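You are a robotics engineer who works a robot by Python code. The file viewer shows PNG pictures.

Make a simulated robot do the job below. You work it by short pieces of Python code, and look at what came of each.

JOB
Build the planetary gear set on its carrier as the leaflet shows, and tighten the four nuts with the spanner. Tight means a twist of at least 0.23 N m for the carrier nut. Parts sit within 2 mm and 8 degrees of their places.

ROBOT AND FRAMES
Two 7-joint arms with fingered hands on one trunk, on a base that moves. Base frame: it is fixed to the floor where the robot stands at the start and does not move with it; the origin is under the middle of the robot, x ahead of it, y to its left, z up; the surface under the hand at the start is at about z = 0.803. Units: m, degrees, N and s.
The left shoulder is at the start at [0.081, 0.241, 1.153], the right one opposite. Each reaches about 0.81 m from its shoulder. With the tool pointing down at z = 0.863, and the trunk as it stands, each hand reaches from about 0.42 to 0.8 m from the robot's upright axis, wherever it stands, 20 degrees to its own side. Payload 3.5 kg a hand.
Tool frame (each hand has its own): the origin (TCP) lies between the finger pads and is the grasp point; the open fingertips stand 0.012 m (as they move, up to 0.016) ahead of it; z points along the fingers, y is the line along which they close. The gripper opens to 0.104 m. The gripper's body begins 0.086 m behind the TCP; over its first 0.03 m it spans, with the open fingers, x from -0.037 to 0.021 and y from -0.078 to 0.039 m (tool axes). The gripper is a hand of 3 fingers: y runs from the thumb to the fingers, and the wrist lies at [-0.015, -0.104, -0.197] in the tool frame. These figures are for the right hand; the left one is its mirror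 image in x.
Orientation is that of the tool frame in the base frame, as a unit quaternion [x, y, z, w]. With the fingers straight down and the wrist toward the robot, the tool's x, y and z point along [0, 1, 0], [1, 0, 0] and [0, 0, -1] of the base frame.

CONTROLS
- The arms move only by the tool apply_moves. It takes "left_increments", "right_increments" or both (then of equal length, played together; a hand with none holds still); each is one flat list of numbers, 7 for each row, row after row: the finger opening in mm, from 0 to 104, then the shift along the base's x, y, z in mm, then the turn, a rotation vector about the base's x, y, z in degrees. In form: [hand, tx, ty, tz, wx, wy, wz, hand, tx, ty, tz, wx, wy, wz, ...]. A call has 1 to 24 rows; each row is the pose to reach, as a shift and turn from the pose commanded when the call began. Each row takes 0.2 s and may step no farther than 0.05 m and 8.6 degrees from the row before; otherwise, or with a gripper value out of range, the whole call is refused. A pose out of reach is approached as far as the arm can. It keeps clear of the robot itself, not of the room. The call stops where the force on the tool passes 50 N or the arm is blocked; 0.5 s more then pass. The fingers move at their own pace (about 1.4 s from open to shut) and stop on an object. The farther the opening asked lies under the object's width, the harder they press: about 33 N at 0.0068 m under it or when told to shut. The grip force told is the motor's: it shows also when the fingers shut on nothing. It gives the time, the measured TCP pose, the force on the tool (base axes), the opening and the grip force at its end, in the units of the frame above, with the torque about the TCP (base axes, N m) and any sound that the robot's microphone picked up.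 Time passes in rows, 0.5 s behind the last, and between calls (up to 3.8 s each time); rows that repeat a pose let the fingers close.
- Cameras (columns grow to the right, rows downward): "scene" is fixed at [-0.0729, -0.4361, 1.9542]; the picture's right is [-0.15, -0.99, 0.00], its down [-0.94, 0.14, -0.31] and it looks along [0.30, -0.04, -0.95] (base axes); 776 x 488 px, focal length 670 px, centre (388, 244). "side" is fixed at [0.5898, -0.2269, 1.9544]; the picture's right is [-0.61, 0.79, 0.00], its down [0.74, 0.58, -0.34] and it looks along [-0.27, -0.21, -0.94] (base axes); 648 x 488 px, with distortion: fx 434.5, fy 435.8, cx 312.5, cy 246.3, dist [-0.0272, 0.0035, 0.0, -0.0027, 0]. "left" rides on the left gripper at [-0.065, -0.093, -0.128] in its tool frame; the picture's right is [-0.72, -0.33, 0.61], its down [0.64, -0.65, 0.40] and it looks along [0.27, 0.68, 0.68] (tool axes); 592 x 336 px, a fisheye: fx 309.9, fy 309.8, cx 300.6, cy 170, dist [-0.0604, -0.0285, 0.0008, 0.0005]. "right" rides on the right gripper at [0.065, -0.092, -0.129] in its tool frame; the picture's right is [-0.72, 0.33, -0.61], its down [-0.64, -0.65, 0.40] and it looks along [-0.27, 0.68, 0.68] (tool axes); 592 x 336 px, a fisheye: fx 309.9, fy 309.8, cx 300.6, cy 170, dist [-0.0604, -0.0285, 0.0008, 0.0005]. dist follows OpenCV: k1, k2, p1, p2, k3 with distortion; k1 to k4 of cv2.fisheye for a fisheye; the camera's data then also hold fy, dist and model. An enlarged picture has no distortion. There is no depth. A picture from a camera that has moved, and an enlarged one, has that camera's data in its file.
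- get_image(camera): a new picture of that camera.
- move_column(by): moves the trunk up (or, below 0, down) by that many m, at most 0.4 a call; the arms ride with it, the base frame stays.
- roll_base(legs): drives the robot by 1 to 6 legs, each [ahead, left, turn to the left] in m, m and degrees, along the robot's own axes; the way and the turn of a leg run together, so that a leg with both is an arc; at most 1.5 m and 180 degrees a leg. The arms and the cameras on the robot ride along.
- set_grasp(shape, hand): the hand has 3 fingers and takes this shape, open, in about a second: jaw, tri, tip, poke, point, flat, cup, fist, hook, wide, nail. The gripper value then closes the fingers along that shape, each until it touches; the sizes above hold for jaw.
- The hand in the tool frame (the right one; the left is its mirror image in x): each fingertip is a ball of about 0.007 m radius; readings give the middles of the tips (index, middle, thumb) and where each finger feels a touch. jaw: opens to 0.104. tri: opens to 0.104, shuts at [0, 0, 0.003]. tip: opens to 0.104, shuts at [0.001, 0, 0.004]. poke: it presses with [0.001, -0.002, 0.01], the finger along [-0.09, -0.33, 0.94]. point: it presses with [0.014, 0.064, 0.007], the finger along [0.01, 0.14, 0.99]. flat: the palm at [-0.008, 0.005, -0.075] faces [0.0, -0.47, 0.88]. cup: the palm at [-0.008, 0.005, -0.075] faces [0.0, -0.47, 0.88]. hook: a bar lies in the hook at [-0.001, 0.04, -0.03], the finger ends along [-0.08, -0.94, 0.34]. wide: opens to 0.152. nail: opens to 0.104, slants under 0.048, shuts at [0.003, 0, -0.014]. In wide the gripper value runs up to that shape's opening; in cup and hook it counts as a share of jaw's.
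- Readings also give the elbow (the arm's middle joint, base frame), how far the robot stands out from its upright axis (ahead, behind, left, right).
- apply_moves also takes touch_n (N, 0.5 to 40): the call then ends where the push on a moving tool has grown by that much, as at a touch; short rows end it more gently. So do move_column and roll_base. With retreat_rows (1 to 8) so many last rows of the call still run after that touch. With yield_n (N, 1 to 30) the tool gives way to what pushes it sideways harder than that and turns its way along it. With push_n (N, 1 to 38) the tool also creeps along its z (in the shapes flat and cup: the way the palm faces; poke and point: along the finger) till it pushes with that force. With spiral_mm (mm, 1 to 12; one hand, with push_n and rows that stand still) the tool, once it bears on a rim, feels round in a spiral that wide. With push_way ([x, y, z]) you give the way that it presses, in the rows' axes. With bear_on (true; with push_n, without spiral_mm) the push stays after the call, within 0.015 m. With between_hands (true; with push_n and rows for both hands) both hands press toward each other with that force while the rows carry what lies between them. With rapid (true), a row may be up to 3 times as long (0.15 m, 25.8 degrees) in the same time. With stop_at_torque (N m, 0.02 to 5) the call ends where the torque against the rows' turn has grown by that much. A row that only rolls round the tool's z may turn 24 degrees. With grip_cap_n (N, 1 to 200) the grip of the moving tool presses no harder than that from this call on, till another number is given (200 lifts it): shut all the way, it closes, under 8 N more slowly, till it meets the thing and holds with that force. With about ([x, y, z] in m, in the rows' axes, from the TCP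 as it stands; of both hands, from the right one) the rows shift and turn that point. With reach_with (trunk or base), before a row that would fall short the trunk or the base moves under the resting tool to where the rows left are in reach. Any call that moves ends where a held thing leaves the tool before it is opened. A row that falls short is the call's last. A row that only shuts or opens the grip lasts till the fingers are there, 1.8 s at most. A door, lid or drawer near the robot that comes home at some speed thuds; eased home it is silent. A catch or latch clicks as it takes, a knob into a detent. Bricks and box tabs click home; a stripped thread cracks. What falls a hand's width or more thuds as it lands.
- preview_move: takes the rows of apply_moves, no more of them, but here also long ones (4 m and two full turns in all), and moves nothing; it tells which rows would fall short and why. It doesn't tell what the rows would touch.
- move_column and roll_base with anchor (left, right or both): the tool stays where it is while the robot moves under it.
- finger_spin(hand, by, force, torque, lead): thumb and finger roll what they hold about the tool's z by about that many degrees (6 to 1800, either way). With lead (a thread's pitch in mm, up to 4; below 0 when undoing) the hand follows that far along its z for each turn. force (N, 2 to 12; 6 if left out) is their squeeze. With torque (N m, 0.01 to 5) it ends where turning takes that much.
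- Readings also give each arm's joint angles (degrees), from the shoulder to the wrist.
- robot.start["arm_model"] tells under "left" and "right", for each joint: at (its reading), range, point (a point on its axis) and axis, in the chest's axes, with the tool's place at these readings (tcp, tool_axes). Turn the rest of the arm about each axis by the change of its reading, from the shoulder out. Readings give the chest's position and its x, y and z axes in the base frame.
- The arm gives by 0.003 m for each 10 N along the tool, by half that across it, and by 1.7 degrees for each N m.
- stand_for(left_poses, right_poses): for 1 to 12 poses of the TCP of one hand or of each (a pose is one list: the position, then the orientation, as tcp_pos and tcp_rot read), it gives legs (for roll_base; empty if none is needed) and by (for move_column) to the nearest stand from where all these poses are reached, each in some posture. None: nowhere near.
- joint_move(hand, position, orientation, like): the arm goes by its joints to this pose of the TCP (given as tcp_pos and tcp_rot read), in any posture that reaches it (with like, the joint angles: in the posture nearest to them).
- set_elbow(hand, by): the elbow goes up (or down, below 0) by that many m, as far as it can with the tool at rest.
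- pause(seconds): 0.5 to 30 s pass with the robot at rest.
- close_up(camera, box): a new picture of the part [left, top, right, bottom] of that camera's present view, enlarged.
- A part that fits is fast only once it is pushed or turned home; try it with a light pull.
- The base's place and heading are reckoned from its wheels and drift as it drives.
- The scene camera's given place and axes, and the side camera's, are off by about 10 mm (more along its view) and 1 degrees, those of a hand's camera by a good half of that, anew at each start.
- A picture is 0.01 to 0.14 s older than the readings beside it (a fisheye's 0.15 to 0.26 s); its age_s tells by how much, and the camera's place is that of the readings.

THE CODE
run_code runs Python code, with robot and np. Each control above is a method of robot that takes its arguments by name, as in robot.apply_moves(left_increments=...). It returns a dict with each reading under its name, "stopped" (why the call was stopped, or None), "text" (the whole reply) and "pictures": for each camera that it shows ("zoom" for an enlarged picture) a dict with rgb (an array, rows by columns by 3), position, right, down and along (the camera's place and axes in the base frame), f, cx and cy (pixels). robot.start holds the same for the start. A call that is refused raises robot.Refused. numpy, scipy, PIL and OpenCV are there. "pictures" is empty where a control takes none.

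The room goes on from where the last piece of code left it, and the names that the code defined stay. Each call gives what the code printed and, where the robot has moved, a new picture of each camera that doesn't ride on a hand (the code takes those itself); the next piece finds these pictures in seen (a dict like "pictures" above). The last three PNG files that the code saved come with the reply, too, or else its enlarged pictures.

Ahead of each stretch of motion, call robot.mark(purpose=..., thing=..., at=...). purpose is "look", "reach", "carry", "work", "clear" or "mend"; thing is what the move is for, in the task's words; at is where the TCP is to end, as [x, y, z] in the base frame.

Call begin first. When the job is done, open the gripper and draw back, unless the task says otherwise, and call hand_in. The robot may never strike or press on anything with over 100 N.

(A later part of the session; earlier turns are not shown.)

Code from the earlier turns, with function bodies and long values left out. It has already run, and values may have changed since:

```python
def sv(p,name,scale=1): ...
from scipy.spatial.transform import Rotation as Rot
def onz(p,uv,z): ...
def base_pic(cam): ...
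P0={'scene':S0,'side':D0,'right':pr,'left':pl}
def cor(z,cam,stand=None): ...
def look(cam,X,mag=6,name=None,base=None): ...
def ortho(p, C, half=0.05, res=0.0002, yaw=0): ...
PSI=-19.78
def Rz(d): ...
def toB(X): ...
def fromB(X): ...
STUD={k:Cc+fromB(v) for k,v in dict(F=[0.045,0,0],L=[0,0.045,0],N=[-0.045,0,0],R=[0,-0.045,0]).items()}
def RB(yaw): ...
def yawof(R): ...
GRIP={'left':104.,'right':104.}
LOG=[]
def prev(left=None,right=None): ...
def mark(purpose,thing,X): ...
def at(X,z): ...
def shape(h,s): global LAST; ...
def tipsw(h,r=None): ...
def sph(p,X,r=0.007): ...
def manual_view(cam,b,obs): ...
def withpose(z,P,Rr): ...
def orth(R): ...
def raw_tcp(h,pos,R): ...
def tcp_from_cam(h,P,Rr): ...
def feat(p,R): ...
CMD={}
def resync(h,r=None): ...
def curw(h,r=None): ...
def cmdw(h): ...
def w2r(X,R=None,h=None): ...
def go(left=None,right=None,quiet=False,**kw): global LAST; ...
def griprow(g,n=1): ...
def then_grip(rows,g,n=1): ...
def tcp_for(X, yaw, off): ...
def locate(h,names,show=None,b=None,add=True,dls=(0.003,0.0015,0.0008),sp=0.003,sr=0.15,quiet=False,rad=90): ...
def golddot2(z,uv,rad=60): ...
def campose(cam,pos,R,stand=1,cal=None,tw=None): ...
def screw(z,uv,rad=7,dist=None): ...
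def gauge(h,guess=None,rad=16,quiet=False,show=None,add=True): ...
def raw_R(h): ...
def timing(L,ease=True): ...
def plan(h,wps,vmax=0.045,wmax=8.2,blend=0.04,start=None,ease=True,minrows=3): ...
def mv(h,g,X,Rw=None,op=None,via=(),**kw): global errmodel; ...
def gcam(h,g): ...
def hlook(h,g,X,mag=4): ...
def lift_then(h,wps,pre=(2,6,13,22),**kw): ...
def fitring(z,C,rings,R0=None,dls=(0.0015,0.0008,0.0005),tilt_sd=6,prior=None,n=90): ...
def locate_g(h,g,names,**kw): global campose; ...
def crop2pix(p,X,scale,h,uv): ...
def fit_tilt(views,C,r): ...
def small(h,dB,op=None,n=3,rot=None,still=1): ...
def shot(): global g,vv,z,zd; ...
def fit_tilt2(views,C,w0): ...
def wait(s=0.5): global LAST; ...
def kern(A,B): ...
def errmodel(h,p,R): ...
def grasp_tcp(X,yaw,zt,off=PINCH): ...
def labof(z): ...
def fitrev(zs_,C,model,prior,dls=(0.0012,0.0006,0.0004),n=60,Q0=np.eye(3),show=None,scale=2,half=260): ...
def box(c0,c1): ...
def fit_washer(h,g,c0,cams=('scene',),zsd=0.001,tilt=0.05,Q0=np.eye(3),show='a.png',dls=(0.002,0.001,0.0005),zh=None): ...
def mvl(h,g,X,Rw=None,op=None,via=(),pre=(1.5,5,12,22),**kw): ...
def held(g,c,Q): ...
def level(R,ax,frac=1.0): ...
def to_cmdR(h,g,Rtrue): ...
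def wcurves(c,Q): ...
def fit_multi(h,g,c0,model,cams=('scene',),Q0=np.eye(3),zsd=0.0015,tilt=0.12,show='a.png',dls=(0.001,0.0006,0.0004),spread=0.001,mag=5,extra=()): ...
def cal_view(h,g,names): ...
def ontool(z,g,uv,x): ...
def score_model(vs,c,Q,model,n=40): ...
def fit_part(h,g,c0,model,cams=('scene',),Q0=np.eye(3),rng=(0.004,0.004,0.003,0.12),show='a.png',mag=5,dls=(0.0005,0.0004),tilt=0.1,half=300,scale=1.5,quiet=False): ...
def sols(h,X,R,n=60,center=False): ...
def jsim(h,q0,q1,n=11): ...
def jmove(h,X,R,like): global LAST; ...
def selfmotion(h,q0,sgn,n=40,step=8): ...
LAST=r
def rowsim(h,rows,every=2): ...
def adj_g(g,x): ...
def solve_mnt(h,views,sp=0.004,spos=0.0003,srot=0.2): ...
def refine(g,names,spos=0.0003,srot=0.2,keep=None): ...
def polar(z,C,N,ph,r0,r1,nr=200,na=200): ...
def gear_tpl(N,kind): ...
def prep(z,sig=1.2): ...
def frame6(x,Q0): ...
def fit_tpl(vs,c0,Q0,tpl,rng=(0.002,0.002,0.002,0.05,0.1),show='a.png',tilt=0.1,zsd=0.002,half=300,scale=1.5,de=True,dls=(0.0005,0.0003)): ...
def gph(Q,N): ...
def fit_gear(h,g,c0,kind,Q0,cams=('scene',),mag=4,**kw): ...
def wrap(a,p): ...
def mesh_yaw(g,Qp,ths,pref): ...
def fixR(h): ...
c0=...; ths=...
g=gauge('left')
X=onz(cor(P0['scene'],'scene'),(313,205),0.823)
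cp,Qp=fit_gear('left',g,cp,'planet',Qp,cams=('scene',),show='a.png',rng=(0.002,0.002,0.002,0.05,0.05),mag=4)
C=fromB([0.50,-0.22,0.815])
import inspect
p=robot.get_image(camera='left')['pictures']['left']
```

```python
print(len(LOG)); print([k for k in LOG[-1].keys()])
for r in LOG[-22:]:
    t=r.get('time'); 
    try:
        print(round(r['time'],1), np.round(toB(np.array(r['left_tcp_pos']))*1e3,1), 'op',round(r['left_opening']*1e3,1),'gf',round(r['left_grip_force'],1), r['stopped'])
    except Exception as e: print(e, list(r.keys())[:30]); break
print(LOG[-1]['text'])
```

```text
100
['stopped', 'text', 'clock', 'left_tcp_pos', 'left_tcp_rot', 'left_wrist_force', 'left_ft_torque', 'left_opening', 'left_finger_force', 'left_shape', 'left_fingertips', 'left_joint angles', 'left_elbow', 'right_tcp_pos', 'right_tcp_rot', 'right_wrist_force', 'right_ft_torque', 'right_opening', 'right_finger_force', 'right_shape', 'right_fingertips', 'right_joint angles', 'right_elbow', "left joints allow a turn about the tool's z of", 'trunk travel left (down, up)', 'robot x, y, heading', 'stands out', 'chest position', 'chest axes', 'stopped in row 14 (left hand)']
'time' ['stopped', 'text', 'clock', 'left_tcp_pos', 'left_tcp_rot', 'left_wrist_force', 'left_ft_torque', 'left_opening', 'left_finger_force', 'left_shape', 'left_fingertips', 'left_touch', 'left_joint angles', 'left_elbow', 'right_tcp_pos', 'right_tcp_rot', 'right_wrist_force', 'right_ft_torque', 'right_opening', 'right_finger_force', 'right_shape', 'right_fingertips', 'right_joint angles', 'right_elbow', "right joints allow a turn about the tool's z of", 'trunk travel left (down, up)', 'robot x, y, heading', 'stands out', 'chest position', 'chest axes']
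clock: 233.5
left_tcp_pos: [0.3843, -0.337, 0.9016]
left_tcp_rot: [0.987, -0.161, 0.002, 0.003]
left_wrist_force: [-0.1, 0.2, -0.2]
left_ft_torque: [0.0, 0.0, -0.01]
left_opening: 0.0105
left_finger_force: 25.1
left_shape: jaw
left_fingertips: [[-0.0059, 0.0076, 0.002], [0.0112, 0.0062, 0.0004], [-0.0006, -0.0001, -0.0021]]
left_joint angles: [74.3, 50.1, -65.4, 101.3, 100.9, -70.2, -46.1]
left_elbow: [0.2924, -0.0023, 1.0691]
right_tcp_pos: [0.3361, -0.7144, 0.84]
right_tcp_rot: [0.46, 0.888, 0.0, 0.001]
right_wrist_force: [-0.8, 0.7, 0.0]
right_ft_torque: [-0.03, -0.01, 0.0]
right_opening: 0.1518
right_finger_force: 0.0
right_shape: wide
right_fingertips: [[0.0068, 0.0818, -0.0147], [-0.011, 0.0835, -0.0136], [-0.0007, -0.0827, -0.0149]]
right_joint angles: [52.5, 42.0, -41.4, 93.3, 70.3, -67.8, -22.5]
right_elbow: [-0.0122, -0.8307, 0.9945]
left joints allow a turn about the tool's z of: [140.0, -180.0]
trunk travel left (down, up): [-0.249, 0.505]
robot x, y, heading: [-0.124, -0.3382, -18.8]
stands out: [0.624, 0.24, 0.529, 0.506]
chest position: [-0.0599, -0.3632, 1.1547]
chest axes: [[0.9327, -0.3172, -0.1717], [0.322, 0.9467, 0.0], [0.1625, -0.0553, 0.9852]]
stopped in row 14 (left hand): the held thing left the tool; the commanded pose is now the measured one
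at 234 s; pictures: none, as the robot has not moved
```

```python
for r in LOG[-40:]:
    print(round(r['clock'],1), np.round(toB(np.array(r['left_tcp_pos']))*1e3,1), 'op',round(r['left_opening']*1e3,1),'gf',round(r['left_finger_force'],1), np.round(np.array(r['left_fingertips'])*1e3,1).tolist(), r.get('left_touch'), r['stopped'])
```

```text
134.3 [ 541.1 -341.1  879.3] op 17.3 gf 5.0 [[-5.5, 15.7, 4.0], [11.3, 14.8, 3.0], [-0.5, -15.9, 2.8]] [[-0.0036, 0.0112, 0.0045], [0.0075, 0.0108, 0.0041], [0.0012, -0.0102, 0.0023]] None
136.7 [ 538.6 -342.4  857.5] op 17.3 gf 5.4 [[-5.5, 15.7, 4.0], [11.3, 14.8, 3.0], [-0.5, -15.9, 2.8]] [[-0.003, 0.0111, 0.0038], [0.0075, 0.0111, 0.0043], [0.0014, -0.0099, 0.0031]] None
138.3 [ 537.6 -341.   857.9] op 29.4 gf 0.0 [[-6.1, 23.2, 4.1], [10.6, 22.9, 3.6], [0.0, -24.0, 3.5]] None None
141.4 [523.2  53.1 845.4] op 32.2 gf 0.1 [[-6.0, 23.7, 4.2], [10.6, 22.9, 3.6], [0.2, -24.8, 2.2]] None None
143.1 [524.   47.4 823.3] op 32.2 gf 0.0 [[-6.0, 23.7, 4.2], [10.6, 22.9, 3.6], [0.2, -24.8, 2.2]] None None
147.4 [521.7  49.2 823.3] op 13.5 gf 4.7 [[-5.5, 13.8, 4.4], [10.6, 15.6, 4.0], [-0.5, -16.3, 2.3]] [[-0.0031, 0.0095, 0.0039], [0.0095, 0.0106, 0.0037], [0.0009, -0.0105, 0.0033]] None
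148.9 [521.7  49.2 823.3] op 13.5 gf 5.4 [[-5.5, 13.8, 4.4], [10.6, 15.6, 4.0], [-0.5, -16.3, 2.3]] [[-0.0026, 0.0095, 0.0033], [0.0088, 0.0113, 0.0038], [0.0014, -0.0102, 0.0021]] None
151.4 [521.7  49.2 823.3] op 13.5 gf 4.8 [[-5.5, 13.8, 4.4], [10.6, 15.6, 4.0], [-0.5, -16.3, 2.3]] [[-0.0028, 0.0087, 0.0041], [0.0097, 0.011, 0.0039], [0.0012, -0.0098, 0.0031]] None
153.2 [521.7  49.2 823.3] op 13.5 gf 4.8 [[-5.5, 13.8, 4.4], [10.6, 15.6, 4.0], [-0.5, -16.3, 2.3]] [[-0.0025, 0.0091, 0.0037], [0.0092, 0.0113, 0.0039], [0.0015, -0.0098, 0.0028]] None
157.0 [ 494.8 -298.5  906.1] op 13.4 gf 4.4 [[-5.5, 13.8, 4.4], [10.6, 15.6, 4.0], [-0.5, -16.3, 2.3]] [[-0.0025, 0.0083, 0.004], [0.0088, 0.011, 0.0039], [0.0013, -0.0098, 0.0027]] None
158.5 [ 494.2 -300.7  879. ] op 13.4 gf 5.1 [[-5.5, 13.8, 4.4], [10.6, 15.6, 4.0], [-0.5, -16.3, 2.3]] [[-0.003, 0.0098, 0.0038], [0.0089, 0.0108, 0.0036], [0.0006, -0.0104, 0.0036]] None
160.8 [ 493.9 -301.6  856.4] op 13.2 gf 4.8 [[-5.5, 13.8, 4.4], [10.6, 15.6, 4.0], [-0.5, -16.3, 2.3]] [[-0.0023, 0.0091, 0.0043], [0.0088, 0.0105, 0.0039], [0.0018, -0.01, 0.0036]] None
162.4 [ 494.1 -300.9  856.6] op 34.2 gf 0.0 [[-5.5, 23.7, 3.8], [11.0, 23.1, 3.8], [0.5, -24.6, 3.2]] None None
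166.4 [ 517.1 -191.   849.7] op 55.8 gf 0.1 [[-6.1, 35.8, 3.9], [11.1, 36.0, 3.8], [-0.6, -35.9, 3.1]] None None
167.9 [ 517.1 -191.   823.3] op 55.8 gf 0.1 [[-6.1, 35.8, 3.9], [11.1, 36.0, 3.8], [-0.6, -35.9, 3.1]] None None
170.5 [ 517.4 -191.   823.3] op 55.8 gf 0.1 [[-6.1, 35.8, 3.9], [11.1, 36.0, 3.8], [-0.6, -35.9, 3.1]] None None
172.4 [ 517.2 -191.1  823.3] op 36.0 gf 14.1 [[-5.7, 24.7, 4.3], [11.9, 24.7, 3.2], [0.2, -26.3, 2.7]] [[-0.0051, 0.021, 0.0042], [0.0075, 0.0216, 0.0033], [0.0004, -0.0222, 0.0025]] None
175.4 [ 517.2 -190.7  823.3] op 35.7 gf 14.9 [[-7.3, 23.1, 4.4], [11.2, 25.1, 3.9], [0.2, -26.4, 3.5]] [[-0.0054, 0.0206, 0.0037], [0.0084, 0.0221, 0.004], [0.0001, -0.0217, 0.0028]] None
176.8 [ 517.2 -190.9  823.3] op 35.8 gf 14.9 [[-7.3, 23.1, 4.4], [11.2, 25.1, 3.9], [0.2, -26.4, 3.5]] [[-0.0048, 0.0206, 0.0039], [0.0084, 0.0219, 0.0042], [0.0005, -0.022, 0.0027]] None
178.9 [ 517.3 -191.   823.5] op 35.2 gf 15.0 [[-5.9, 23.3, 4.2], [11.2, 25.1, 3.9], [-0.3, -25.8, 2.2]] [[-0.0047, 0.021, 0.003], [0.0081, 0.0211, 0.0041], [0.0002, -0.0218, 0.0033]] None
180.2 [ 516.9 -190.3  831.6] op 35.4 gf 15.4 [[-4.5, 22.3, 3.4], [10.9, 25.0, 3.7], [-0.3, -25.8, 2.2]] [[-0.0041, 0.0209, 0.004], [0.0095, 0.0209, 0.0044], [0.0004, -0.0222, 0.0033]] None
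184.6 [ 516.9 -190.3  831.4] op 35.5 gf 15.4 [[-5.7, 23.4, 4.1], [11.4, 24.4, 4.0], [1.5, -26.0, 2.9]] [[-0.0064, 0.0212, 0.004], [0.0091, 0.0207, 0.0033], [0.0013, -0.0219, 0.0029]] None
187.2 [ 516.8 -190.3  831.4] op 35.5 gf 14.8 [[-5.7, 23.4, 4.1], [11.4, 24.4, 4.0], [1.5, -26.0, 2.9]] [[-0.005, 0.021, 0.0037], [0.0088, 0.021, 0.0043], [0.0005, -0.0221, 0.0032]] None
188.5 [ 516.8 -190.3  831.4] op 35.5 gf 14.9 [[-5.7, 23.4, 4.1], [11.4, 24.4, 4.0], [1.5, -26.0, 2.9]] [[-0.0057, 0.0208, 0.0043], [0.0085, 0.0211, 0.0029], [0.0007, -0.0217, 0.0028]] None
192.3 [ 496.7 -298.7  883. ] op 36.5 gf 15.3 [[-5.3, 22.7, 3.4], [10.7, 25.2, 3.7], [1.1, -27.5, 2.9]] [[-0.004, 0.0198, 0.0029], [0.0095, 0.0207, 0.0043], [0.0009, -0.0216, 0.0032]] None
195.0 [ 496.9 -298.   857.2] op 36.4 gf 14.7 [[-6.1, 23.1, 4.4], [11.1, 24.5, 4.2], [0.0, -26.4, 3.3]] [[-0.0052, 0.0198, 0.0039], [0.0091, 0.0208, 0.0024], [-0.0001, -0.0223, 0.0029]] None
197.6 [ 496.9 -298.1  857.6] op 53.2 gf 0.0 [[-6.2, 34.0, 3.6], [10.8, 33.7, 3.7], [0.3, -35.1, 3.3]] None None
202.2 [ 526.9 -104.9  849.9] op 56.7 gf 0.0 [[-6.5, 35.9, 4.3], [11.2, 36.5, 4.0], [0.1, -35.7, 3.3]] None None
205.0 [ 528.8 -105.   823.2] op 56.7 gf 0.1 [[-6.5, 35.9, 4.3], [11.2, 36.5, 4.0], [0.1, -35.7, 3.3]] None None
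207.3 [ 528.8 -104.9  823.1] op 38.5 gf 10.5 [[-5.8, 26.7, 4.5], [11.1, 25.7, 3.5], [0.2, -27.1, 3.7]] [[-0.0042, 0.0216, 0.0038], [0.0079, 0.0204, 0.0032], [-0.0002, -0.022, 0.0029]] None
210.1 [ 534.9 -215.6  918. ] op 14.0 gf 0.0 [[-6.3, 14.4, 4.5], [10.6, 14.8, 4.3], [-0.5, -14.0, 2.6]] None stopped in row 12 (left hand): the held thing left the tool; the commanded pose is now the measured one
214.3 [ 533.4 -212.1  823.5] op 56.4 gf 0.1 [[-6.2, 36.4, 4.2], [11.1, 35.9, 4.1], [0.0, -36.3, 3.0]] None None
216.3 [ 533.5 -211.9  823.4] op 33.7 gf 20.1 [[-7.3, 24.1, 3.7], [12.8, 23.9, 2.7], [0.2, -25.2, 3.0]] [[-0.0063, 0.022, 0.004], [0.0084, 0.0212, 0.0034], [0.0003, -0.0205, 0.0031]] None
217.7 [ 532.7 -210.2  832.7] op 32.9 gf 25.2 [[-7.3, 24.1, 3.7], [12.8, 23.9, 2.7], [-0.1, -23.8, 1.9]] [[-0.0067, 0.0222, 0.0046], [0.0098, 0.0213, 0.0025], [-0.0004, -0.0206, 0.0018]] None
221.2 [ 539.5 -340.5  881.2] op 32.1 gf 24.9 [[-6.3, 24.0, 3.5], [11.6, 23.1, 3.1], [0.0, -24.0, 3.1]] [[-0.0033, 0.0229, 0.0044], [0.009, 0.0223, 0.0042], [-0.0003, -0.0214, 0.0029]] None
223.7 [ 540.4 -340.7  854. ] op 32.0 gf 26.0 [[-5.9, 23.1, 4.1], [11.6, 23.1, 3.1], [-0.3, -23.8, 0.8]] [[-0.0048, 0.0218, 0.0039], [0.0093, 0.0226, 0.0039], [-0.0005, -0.0207, 0.0019]] None
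225.2 [ 538.7 -341.1  853. ] op 53.5 gf 0.1 [[-6.6, 33.9, 4.0], [11.6, 33.9, 3.3], [0.5, -34.2, 2.9]] None None
228.5 [522.6  -5.3 822.1] op 60.6 gf 0.0 [[-6.8, 36.6, 3.7], [10.7, 37.9, 3.6], [0.5, -38.3, 2.8]] None None
230.4 [522.8  -5.3 820.4] op 32.8 gf 25.2 [[-8.2, 23.3, 3.8], [11.9, 22.7, 2.9], [0.1, -25.4, 3.4]] [[-0.0077, 0.0213, 0.0047], [0.0095, 0.02, 0.0034], [0.0003, -0.0204, 0.0024]] None
233.5 [ 475.7 -187.1  901.6] op 10.5 gf 25.1 [[-5.9, 7.6, 2.0], [11.2, 6.2, 0.4], [-0.6, -0.1, -2.1]] None stopped in row 14 (left hand): the held thing left the tool; the commanded pose is now the measured one
at 234 s; pictures: none, as the robot has not moved
```

```python
yw=-17.5
X=grasp_tcp(cp,yw,0.8187,np.array([0.0012,0.001,0]))
mark('mend','planet gear',X)
rows=mv('left',g,X,yw,57,via=[(at(X,0.862),yw,57,0.02)],vmax=0.03)
rows=np.vstack([rows,rows[-1:]])
rows[:,0]=57
print(len(rows)); print(np.round(rows,1))
print(prev(left=rows))
```

```text
14
[[ 57.    0.5  -1.8  -1.7   0.    0.    3.4]
 [ 57.    1.6  -5.3  -5.2   0.    0.   10.2]
 [ 57.    2.8  -9.2  -9.    0.1   0.1  17.8]
 [ 57.    4.  -13.2 -12.8   0.1   0.1  25.4]
 [ 57.    5.1 -17.1 -16.6   0.1   0.2  33. ]
 [ 57.    6.3 -21.1 -20.4   0.1   0.2  40.6]
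 [ 57.    7.5 -25.  -24.4   0.1   0.2  48.2]
 [ 57.    8.7 -28.9 -29.3   0.2   0.3  55.7]
 [ 57.    9.8 -32.9 -36.1   0.2   0.3  63.3]
 [ 57.   11.  -36.8 -50.8   0.2   0.3  70.8]
 [ 57.   11.  -37.  -68.8   0.2   0.3  71.3]
 [ 57.   11.  -37.1 -77.2   0.2   0.3  71.3]
 [ 57.   11.  -37.1 -79.1   0.2   0.3  71.3]
 [ 57.   11.  -37.1 -79.1   0.2   0.3  71.3]]
14 rows: every row is in reach
left fingertips at the last pose, as now bent (base frame): [[0.399, -0.383, 0.819], [0.408, -0.37, 0.819], [0.39, -0.37, 0.821]]
None
at 234 s; pictures: scene, side
```

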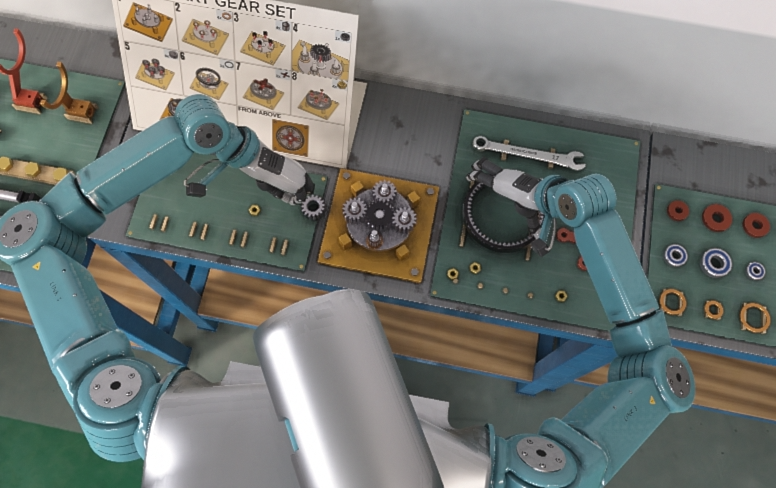

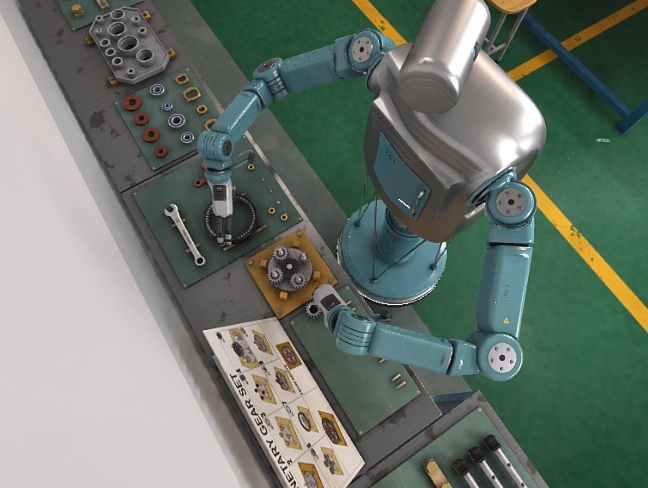

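```python
r=go(left=rows,touch_n=None) if False else go(left=rows)
g=gauge('left')
cp,Qp=fit_gear('left',g,cp,'planet',Qp,cams=('scene',),rng=(0.003,0.003,0.001,0.03,0.06))
print('tcp',np.round(toB(g['tcp'])*1e3,1),yawof(g['Rt']))
```

```text
read-cmd [-2.4  1.6  0.1]
left t=236.7 B=[ 497.7 -221.5  818.6] yaw=-17.8 tilt=[-0.3  0.2] F=[0.6 0.2 0.2] T=[ 0.   -0.01  0.02] open=55.6 gf=0.0 q=[62.0, 44.5, -71.2, 117.3, 34.0, -69.7, 53.1]
  > left joints allow a turn about the tool's z of: [210.0, -120.0]
 gauge {'scene': 3, 'side': 4} rms px 0.19 TRUE [ 498.48 -222.75  819.05] yaw -17.69 | -read [ 1.5 -5.8 -3.3] -fk [-0.  -4.4 -2.7] -cmd [-0.9 -4.2 -3.1]
 planet B [ 502.32 -222.    820.21] axis [-0.008 -0.014] phase -6.24 off [ 1.87  3.43 -1.17] ax [-0.02  -0.004] ([181, 113], 0.074)
tcp [ 498.5 -222.7  819. ] -17.692853044691134
at 237 s; pictures: scene, side, a.png
```

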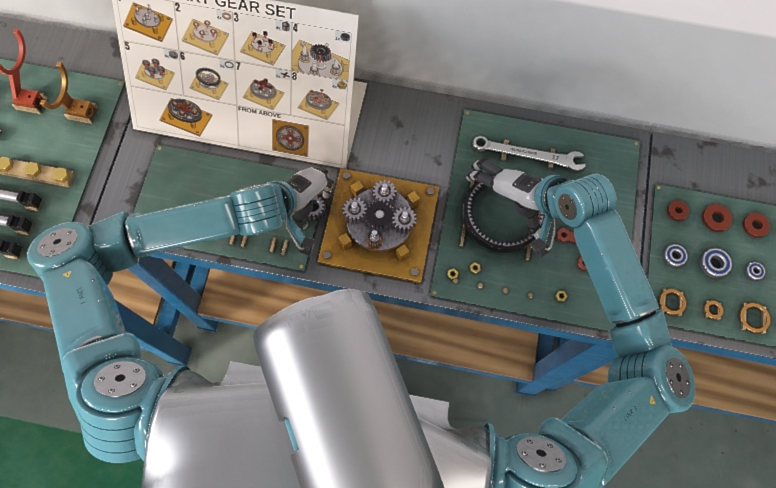

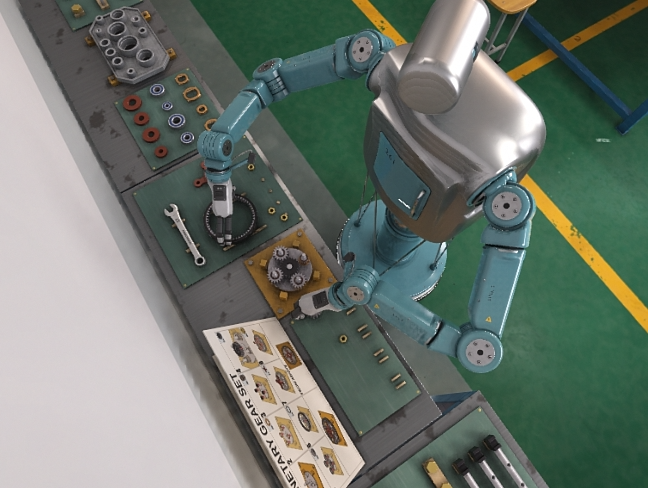

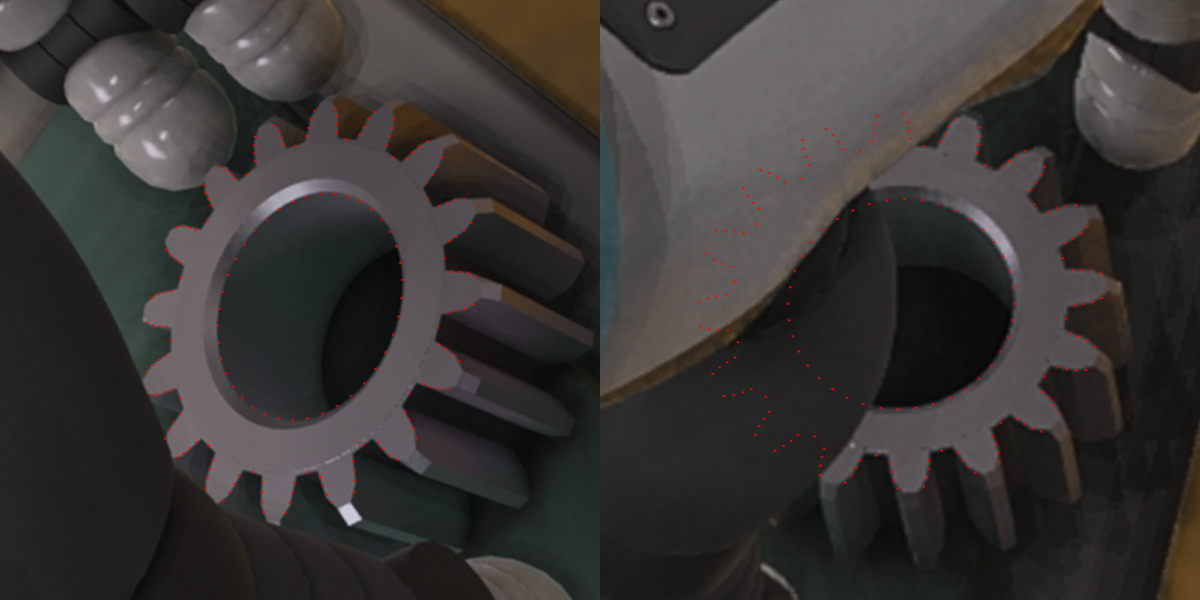

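```python
d=toB(g['Rt']@np.array([0.6,2.2,0])); d[2]=-2.0
rows=np.vstack([small('left',d,op=50,n=2,still=0)]+[[[0,*fromB(d),0,0,0]]]*4)
r=go(left=rows,grip_cap_n=22)
print(np.round(np.array(r['left_fingertips'])*1e3,1), r.get('left_touch'))
g=gauge('left')
cp,Qp=fit_gear('left',g,cp,'planet',Qp,cams=('scene',),rng=(0.003,0.003,0.002,0.03,0.1))
```

```text
read-cmd [-3.1 -0.1  0.3]
left t=239.0 B=[ 499.3 -223.4  816.9] yaw=-17.2 tilt=[-0.2  0.2] F=[0.4 0.5 0.2] T=[0.01 0.   0.  ] open=35.1 gf=21.6 q=[61.8, 44.2, -71.1, 116.8, 33.7, -69.7, 53.3]
  > left_touch: [[-0.0053, 0.0216, 0.0037], [0.0102, 0.0227, 0.0028], [0.0001, -0.0207, 0.0018]]
  > left joints allow a turn about the tool's z of: [200.0, -120.0]
[[ -7.3  23.3   3.8]
 [ 11.4  24.5   3.2]
 [  0.5 -25.4   2.7]] [[-0.0053, 0.0216, 0.0037], [0.0102, 0.0227, 0.0028], [0.0001, -0.0207, 0.0018]]
 gauge {'scene': 3, 'side': 4} rms px 0.19 TRUE [ 500.39 -222.32  817.03] yaw -17.36 | -read [ 1.8 -3.5 -3.5] -fk [ 0.1 -3.9 -3.1] -cmd [-1.3 -3.6 -3.2]
 planet B [ 502.64 -222.37  822.87] axis [-0.    -0.015] phase -3.26 off [ 0.6   2.15 -5.84] ax [-0.019  0.002] ([149, 107], 0.066)
at 239 s; pictures: scene, side, a.png
```

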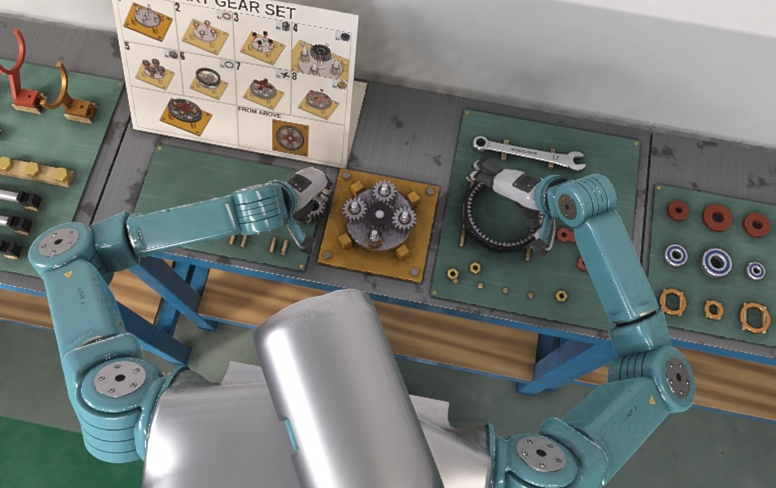

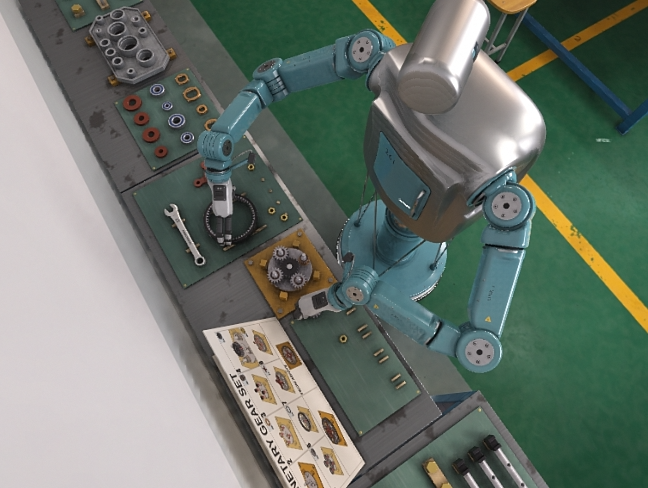

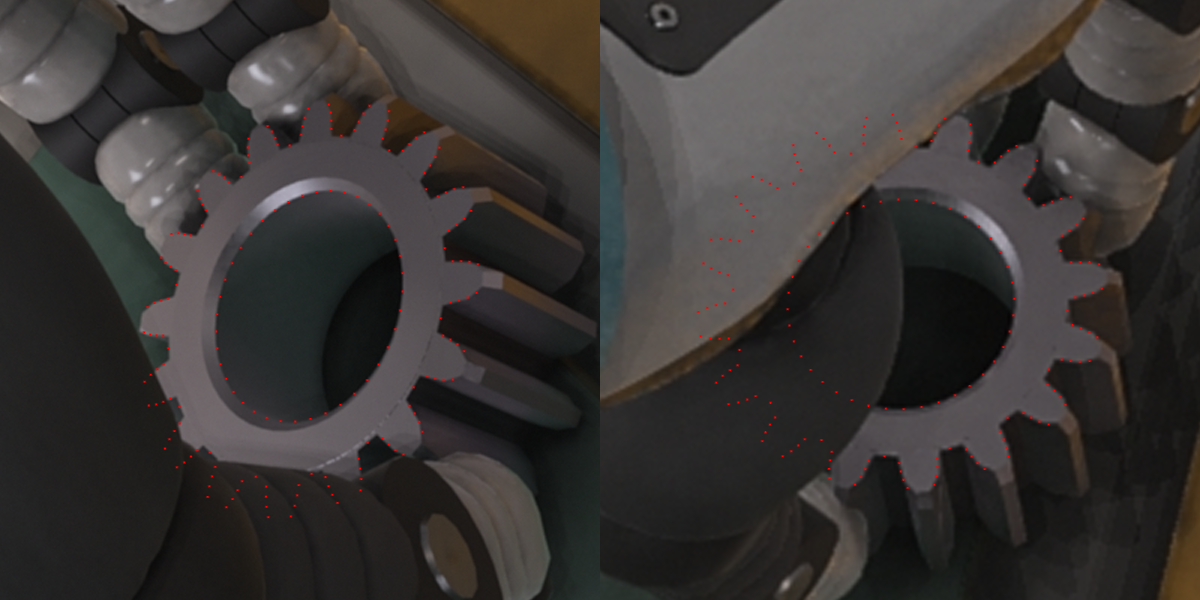

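```python
off,ax=held(g,cp,Qp)
yw=mesh_yaw(g,Qp,ths,-92); print('yaw',yw)
Rt=RB(yw)
T=tcp_for(at(STUD['N'],0.883),Rt,off); print(toB(T))
mark('carry','planet gear',T)
Rc=to_cmdR('left',g,Rt)
p0=g['tcp']
mid=at(p0+(T-p0)*0.15,0.905)
Rm=to_cmdR('left',g,RB(-45))
rows=mv('left',g,T,Rc,0,via=[(at(p0,0.84),CMD['left'][1],0,0.02),(mid,Rm,0,0.03),(at(T,0.905),Rc,0,0.015)],vmax=0.018,wmax=6)
pre=np.array([[0,0,0,1.5,0,0,0]])
rows=np.vstack([pre,rows,rows[-1:]])
print(len(rows)); print(np.round(rows,1)); prev(left=rows[:24])
```

```text
yaw -93.78347200960803
[ 0.4522 -0.3451  0.8772]
20
[[  0.    0.    0.    1.5   0.    0.    0. ]
 [  0.    0.    0.    7.9   0.    0.    0. ]
 [  0.   -0.8  -0.9  23.6   0.   -0.   -1.7]
 [  0.   -3.5  -3.8  39.8   0.   -0.1  -7.2]
 [  0.   -6.3  -6.9  53.6   0.   -0.1 -13. ]
 [  0.   -9.4 -10.4  66.7   0.1  -0.2 -18.9]
 [  0.  -13.9 -15.4  76.7   0.1  -0.2 -24.7]
 [  0.  -19.8 -22.1  83.5   0.1  -0.2 -30.6]
 [  0.  -27.1 -30.3  87.1   0.1  -0.3 -36.4]
 [  0.  -35.7 -40.1  87.9   0.   -0.3 -42.2]
 [  0.  -44.7 -50.2  87.9   0.   -0.3 -48.1]
 [  0.  -53.7 -60.3  87.9   0.   -0.3 -53.9]
 [  0.  -62.6 -70.4  87.9   0.   -0.3 -59.8]
 [  0.  -71.6 -80.6  87.8  -0.   -0.3 -65.6]
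 [  0.  -80.5 -90.7  87.6  -0.   -0.3 -71.4]
 [  0.  -87.9 -99.   77.9  -0.   -0.3 -76.3]
 [  0.  -88.2 -99.3  66.5  -0.   -0.3 -76.4]
 [  0.  -88.2 -99.3  61.2  -0.   -0.3 -76.4]
 [  0.  -88.2 -99.3  60.   -0.   -0.3 -76.4]
 [  0.  -88.2 -99.3  60.   -0.   -0.3 -76.4]]
20 rows: every row is in reach
left fingertips at the last pose, as now bent (base frame): [[0.293, -0.493, 0.876], [0.311, -0.501, 0.877], [0.319, -0.451, 0.878]]
at 239 s; pictures: scene, side
```

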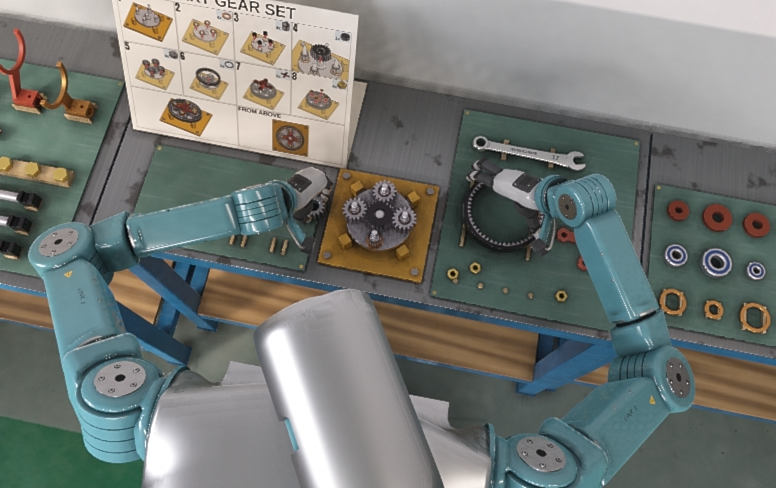

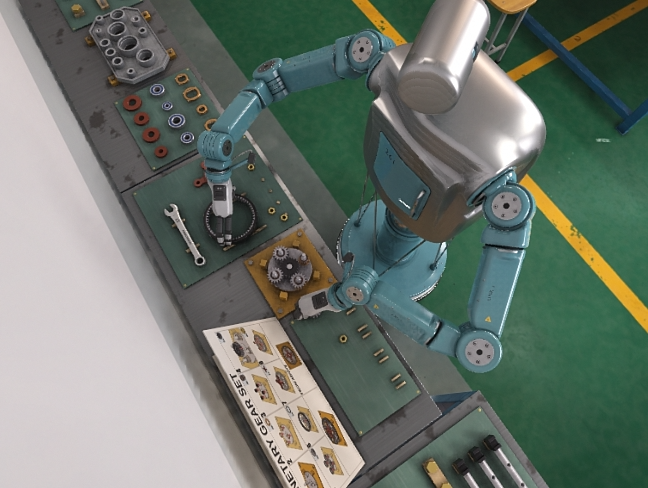

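```python
r=go(left=rows)
g=gauge('left')
c0=g['tcp']+g['Rt']@off
cp,Qp=fit_gear('left',g,c0,'planet',gph(Qp,16)+(yawof(g['Rt'])+17.36),cams=('scene',),rng=(0.003,0.003,0.002,0.04,0.1))
print('err',np.round(toB(cp-at(STUD['N'],0.883))*1e3,2))
```

```text
read-cmd [-0.1 -1.  -0.5]
left t=243.4 B=[ 454.2 -347.1  876.2] yaw=-93.5 tilt=[0. 0.] F=[-0.1  0.1 -1.9] T=[ 0.05  0.03 -0.03] open=34.9 gf=21.6 q=[75.7, 28.4, -72.9, 100.1, 87.7, -65.6, -30.2]
  > left_touch: [[-0.0044, 0.0211, 0.0037], [0.0096, 0.0225, 0.0021], [0.0003, -0.0208, 0.0022]]
  > left joints allow a turn about the tool's z of: [150.0, -180.0]
Traceback (most recent call last):
  File "code185", line 2, in <module>
    g=gauge('left')
  File "code10", line 10, in look
    p=cor(base if base is not None else (P0[cam] if cam in('scene','side') else base_pic(cam)),cam)
  File "code9", line 14, in cor
    p,R=campose(cam,np.array(z['position']),Rc(z),CUR[0] if stand is None else stand)
                                            ~~^^^
TypeError: 'numpy.ndarray' object is not callable
at 243 s; pictures: scene, side
```

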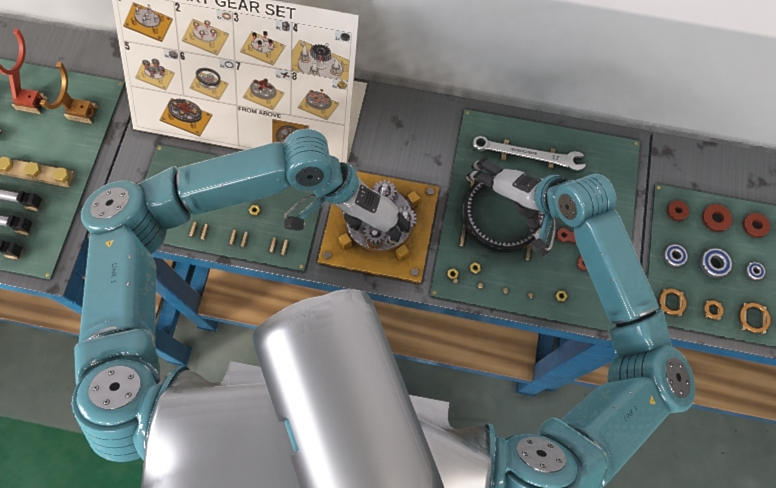

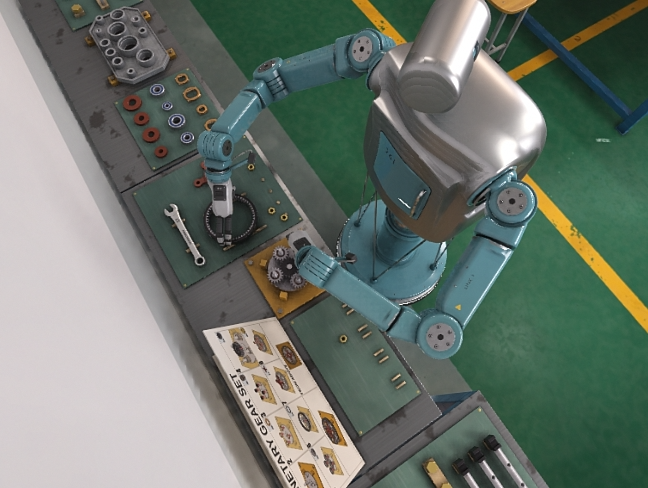

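```python
import types
fn=sorted(k for k,v in globals().items() if isinstance(v,types.FunctionType)); print(fn)
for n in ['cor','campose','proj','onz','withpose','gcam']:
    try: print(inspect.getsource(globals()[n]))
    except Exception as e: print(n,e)
# names that functions call as globals
used=set()
def names(co):
    s=set(co.co_names)
    for c in co.co_consts:
        if isinstance(c,types.CodeType): s|=names(c)
    return s
for k in fn: used|=names(globals()[k].__code__)
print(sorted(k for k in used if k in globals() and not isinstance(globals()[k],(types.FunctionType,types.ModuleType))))
```

```text
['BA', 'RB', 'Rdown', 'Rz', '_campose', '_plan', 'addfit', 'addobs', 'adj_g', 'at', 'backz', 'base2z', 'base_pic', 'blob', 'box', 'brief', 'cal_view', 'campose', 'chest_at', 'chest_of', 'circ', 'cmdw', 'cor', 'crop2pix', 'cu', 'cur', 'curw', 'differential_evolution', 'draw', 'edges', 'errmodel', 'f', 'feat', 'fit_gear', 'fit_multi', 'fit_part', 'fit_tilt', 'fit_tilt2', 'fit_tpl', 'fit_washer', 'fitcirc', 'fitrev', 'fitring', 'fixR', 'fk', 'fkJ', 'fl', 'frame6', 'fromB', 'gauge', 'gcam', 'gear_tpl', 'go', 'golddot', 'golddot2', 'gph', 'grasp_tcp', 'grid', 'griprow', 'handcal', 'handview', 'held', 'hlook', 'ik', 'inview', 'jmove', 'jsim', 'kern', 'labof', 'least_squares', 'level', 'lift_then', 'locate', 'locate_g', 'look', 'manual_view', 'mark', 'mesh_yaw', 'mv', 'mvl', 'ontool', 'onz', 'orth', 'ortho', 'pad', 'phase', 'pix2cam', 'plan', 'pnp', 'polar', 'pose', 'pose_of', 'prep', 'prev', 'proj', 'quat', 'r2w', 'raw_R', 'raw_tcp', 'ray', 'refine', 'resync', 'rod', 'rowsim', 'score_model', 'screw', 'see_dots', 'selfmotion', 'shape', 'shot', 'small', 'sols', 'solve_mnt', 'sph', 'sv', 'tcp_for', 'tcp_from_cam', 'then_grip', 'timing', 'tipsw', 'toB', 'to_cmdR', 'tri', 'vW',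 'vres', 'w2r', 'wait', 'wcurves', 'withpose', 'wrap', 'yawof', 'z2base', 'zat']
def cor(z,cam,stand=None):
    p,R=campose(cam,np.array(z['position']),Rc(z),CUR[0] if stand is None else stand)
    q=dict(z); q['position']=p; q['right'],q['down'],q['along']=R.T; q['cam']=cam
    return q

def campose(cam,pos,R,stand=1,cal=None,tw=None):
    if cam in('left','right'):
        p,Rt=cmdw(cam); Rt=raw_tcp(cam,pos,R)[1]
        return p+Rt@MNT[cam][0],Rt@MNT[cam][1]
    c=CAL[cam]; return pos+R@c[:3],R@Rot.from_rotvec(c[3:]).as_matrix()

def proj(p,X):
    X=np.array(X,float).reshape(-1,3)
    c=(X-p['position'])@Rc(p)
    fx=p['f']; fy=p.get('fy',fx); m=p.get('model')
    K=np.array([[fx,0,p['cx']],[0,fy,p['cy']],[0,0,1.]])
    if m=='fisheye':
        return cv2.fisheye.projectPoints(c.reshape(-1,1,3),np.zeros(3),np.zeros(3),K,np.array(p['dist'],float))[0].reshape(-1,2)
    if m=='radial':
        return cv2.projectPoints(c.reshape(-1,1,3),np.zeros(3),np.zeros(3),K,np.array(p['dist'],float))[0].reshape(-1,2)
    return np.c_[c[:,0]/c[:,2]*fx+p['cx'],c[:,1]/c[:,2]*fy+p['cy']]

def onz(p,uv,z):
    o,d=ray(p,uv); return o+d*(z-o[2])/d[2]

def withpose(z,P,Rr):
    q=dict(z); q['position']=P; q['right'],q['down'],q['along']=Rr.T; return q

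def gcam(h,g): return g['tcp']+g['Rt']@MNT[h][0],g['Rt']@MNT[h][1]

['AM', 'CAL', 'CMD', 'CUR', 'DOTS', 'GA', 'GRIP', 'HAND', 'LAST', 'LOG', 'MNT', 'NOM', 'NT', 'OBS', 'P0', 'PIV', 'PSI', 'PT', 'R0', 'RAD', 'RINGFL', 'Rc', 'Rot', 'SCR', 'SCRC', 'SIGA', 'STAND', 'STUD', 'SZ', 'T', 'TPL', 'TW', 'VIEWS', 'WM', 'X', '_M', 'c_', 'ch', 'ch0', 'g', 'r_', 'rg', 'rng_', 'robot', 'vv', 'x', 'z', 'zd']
at 243 s; pictures: none, as the robot has not moved
```

```python
def Rc(p): return np.array([p['right'],p['down'],p['along']],float).T
g=gauge('left')
c0=g['tcp']+g['Rt']@off
cp,Qp=fit_gear('left',g,c0,'planet',gph(Qp,16)+(yawof(g['Rt'])+17.36),cams=('scene',),rng=(0.003,0.003,0.002,0.04,0.1))
print('err',np.round(toB(cp-at(STUD['N'],0.883))*1e3,2))
```

```text
gauge {'scene': 4, 'side': 4} rms px 0.15 TRUE [ 454.25 -346.99  876.24] yaw -93.74 | -read [ 2.  -4.  -3.5] -fk [ 2.3 -4.1 -3.5] -cmd [ 1.9 -5.  -4. ]
 planet B [ 454.85 -349.06  882.4 ] axis [-0.037  0.005] phase 10.52 off [ 0.74  2.03 -6.15] ax [-0.036 -0.003] ([135, 113], 0.103)
err [ 2.16 -1.74 -0.6 ]
at 243 s; pictures: a.png
```

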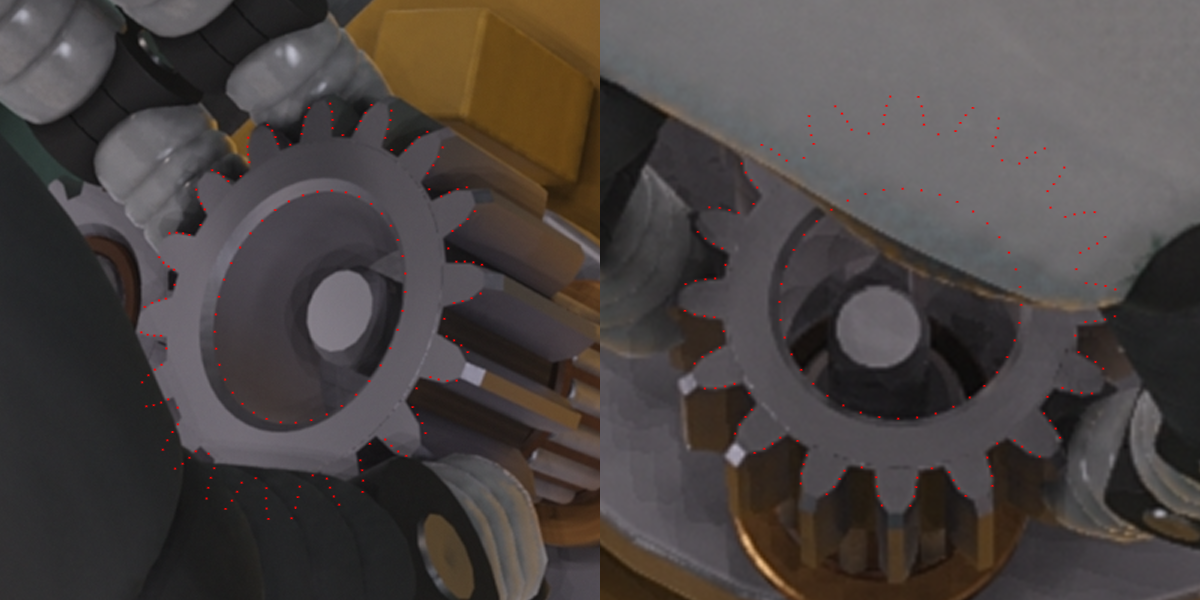

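```python
off,ax=held(g,cp,Qp)
Rt_=level(g['Rt'],ax,0.65)
Rt_=Rz(mesh_yaw(g,Qp,ths,-93)-yawof(g['Rt']))@Rt_
Tg=tcp_for(at(STUD['N'],0.8800),Rt_,off)
Rcm=to_cmdR('left',g,Rt_)
w_=np.degrees(Rot.from_matrix(Rcm@CMD['left'][1].T).as_rotvec()); d_=(Tg-g['tcp'])*1e3
print(np.round(toB(d_),2),np.round(w_,2))
mark('carry','planet gear',at(Tg,Tg[2]-0.0245))
rows=[[0,*(d_*0.7),*(w_*0.7)],[0,*d_,*w_]]+[[0,d_[0],d_[1],d_[2]-z_,*w_] for z_ in (1.5,4,7,11,15,19,22,24,24.5)]
r=go(left=rows,touch_n=5)
g=gauge('left')
cp,Qp=fit_gear('left',g,g['tcp']+g['Rt']@off,'planet',10.3,cams=('scene',),rng=(0.003,0.003,0.003,0.04,0.1))
print('err',np.round(toB(cp-at(STUD['N'],0.856))*1e3,2))
```

```text
[-2.3   1.76 -2.37] [ 0.66  1.23 -0.21]
  read-cmd [-1.1 -0.1 -0.4]
left t=246.0 B=[ 450.9 -344.4  849.4] yaw=-94.0 tilt=[0.2 1.4] F=[-0.7 -0.6  0.4] T=[ 0.01 -0.02  0.01] open=34.7 gf=22.3 q=[73.0, 28.1, -73.8, 97.7, 87.6, -64.6, -33.2]
  > left_touch: [[-0.0033, 0.0222, 0.003], [0.0093, 0.0222, 0.0049], [0.0012, -0.0206, 0.0019]]
  > left joints allow a turn about the tool's z of: [150.0, -180.0]
 gauge {'scene': 4, 'side': 4} rms px 0.19 TRUE [ 451.88 -344.54  850.29] yaw -94.14 | -read [ 3.  -4.2 -2.6] -fk [ 2.7 -4.5 -2.7] -cmd [ 1.9 -4.3 -3. ]
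 planet B [ 453.14 -346.71  856.4 ] axis [0.009 0.001] phase 9.45 off [ 1.26  2.06 -6.15] ax [-0.015 -0.003] ([128, 107], 0.106)
err [0.44 0.62 0.4 ]
at 246 s; pictures: scene, side, a.png
```

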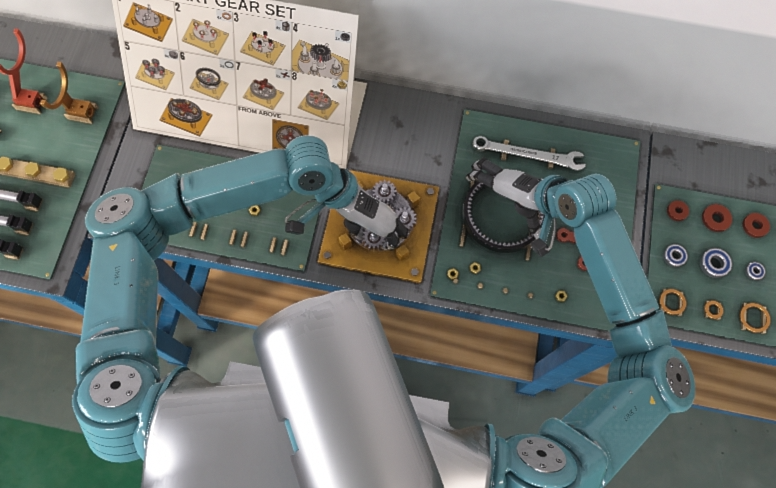

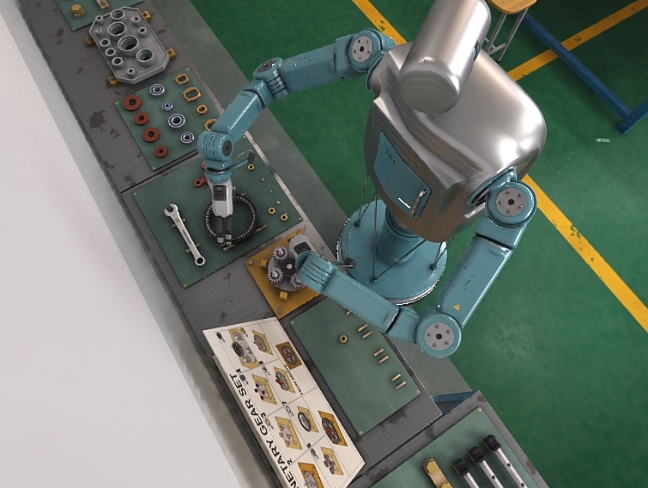

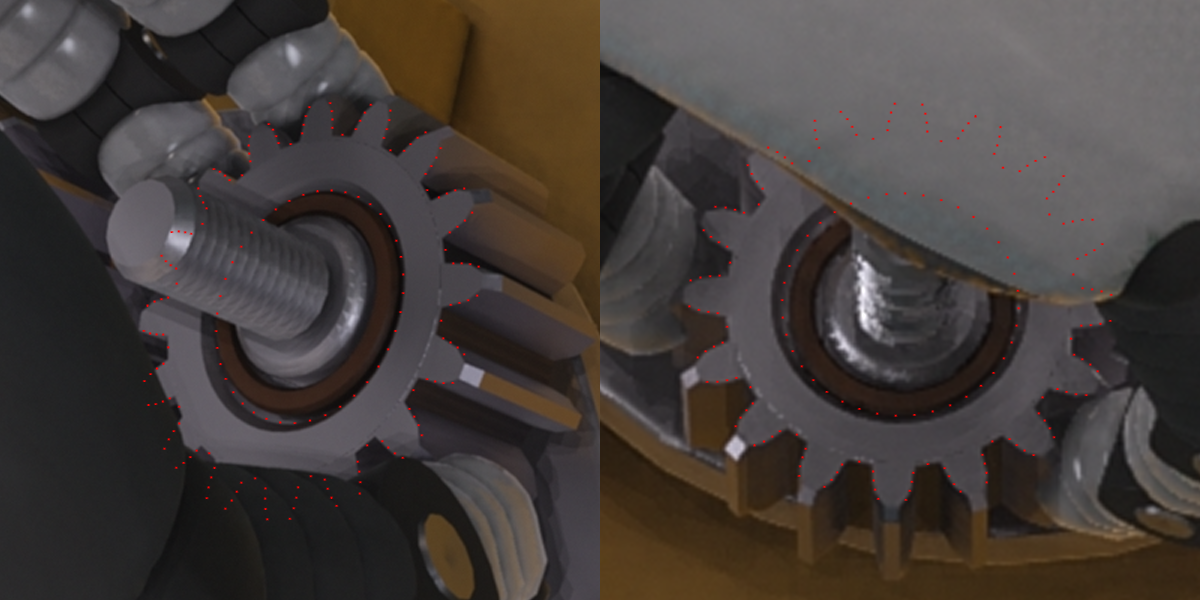

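```python
from PIL import Image
NUT={'n1':fromB([0.4763,-0.117,0.8114]),'n2':fromB([0.4476,-0.5322,0.8114]),'n3':fromB([0.4283,-0.4947,0.8114]),'n4':fromB([0.4267,-0.6897,0.8114])}
ims=[]
for cam in('scene','side'):
    row=[]
    for k,c in NUT.items():
        z=look(cam,c); o=ortho(z,c,0.02,0.0001,PSI); o=o['rgb'] if isinstance(o,dict) else o
        row.append(np.array(o))
    ims.append(np.hstack(row))
Image.fromarray(np.vstack(ims).astype(np.uint8)).save('a.png')
```

```text
at 246 s; pictures: a.png
```

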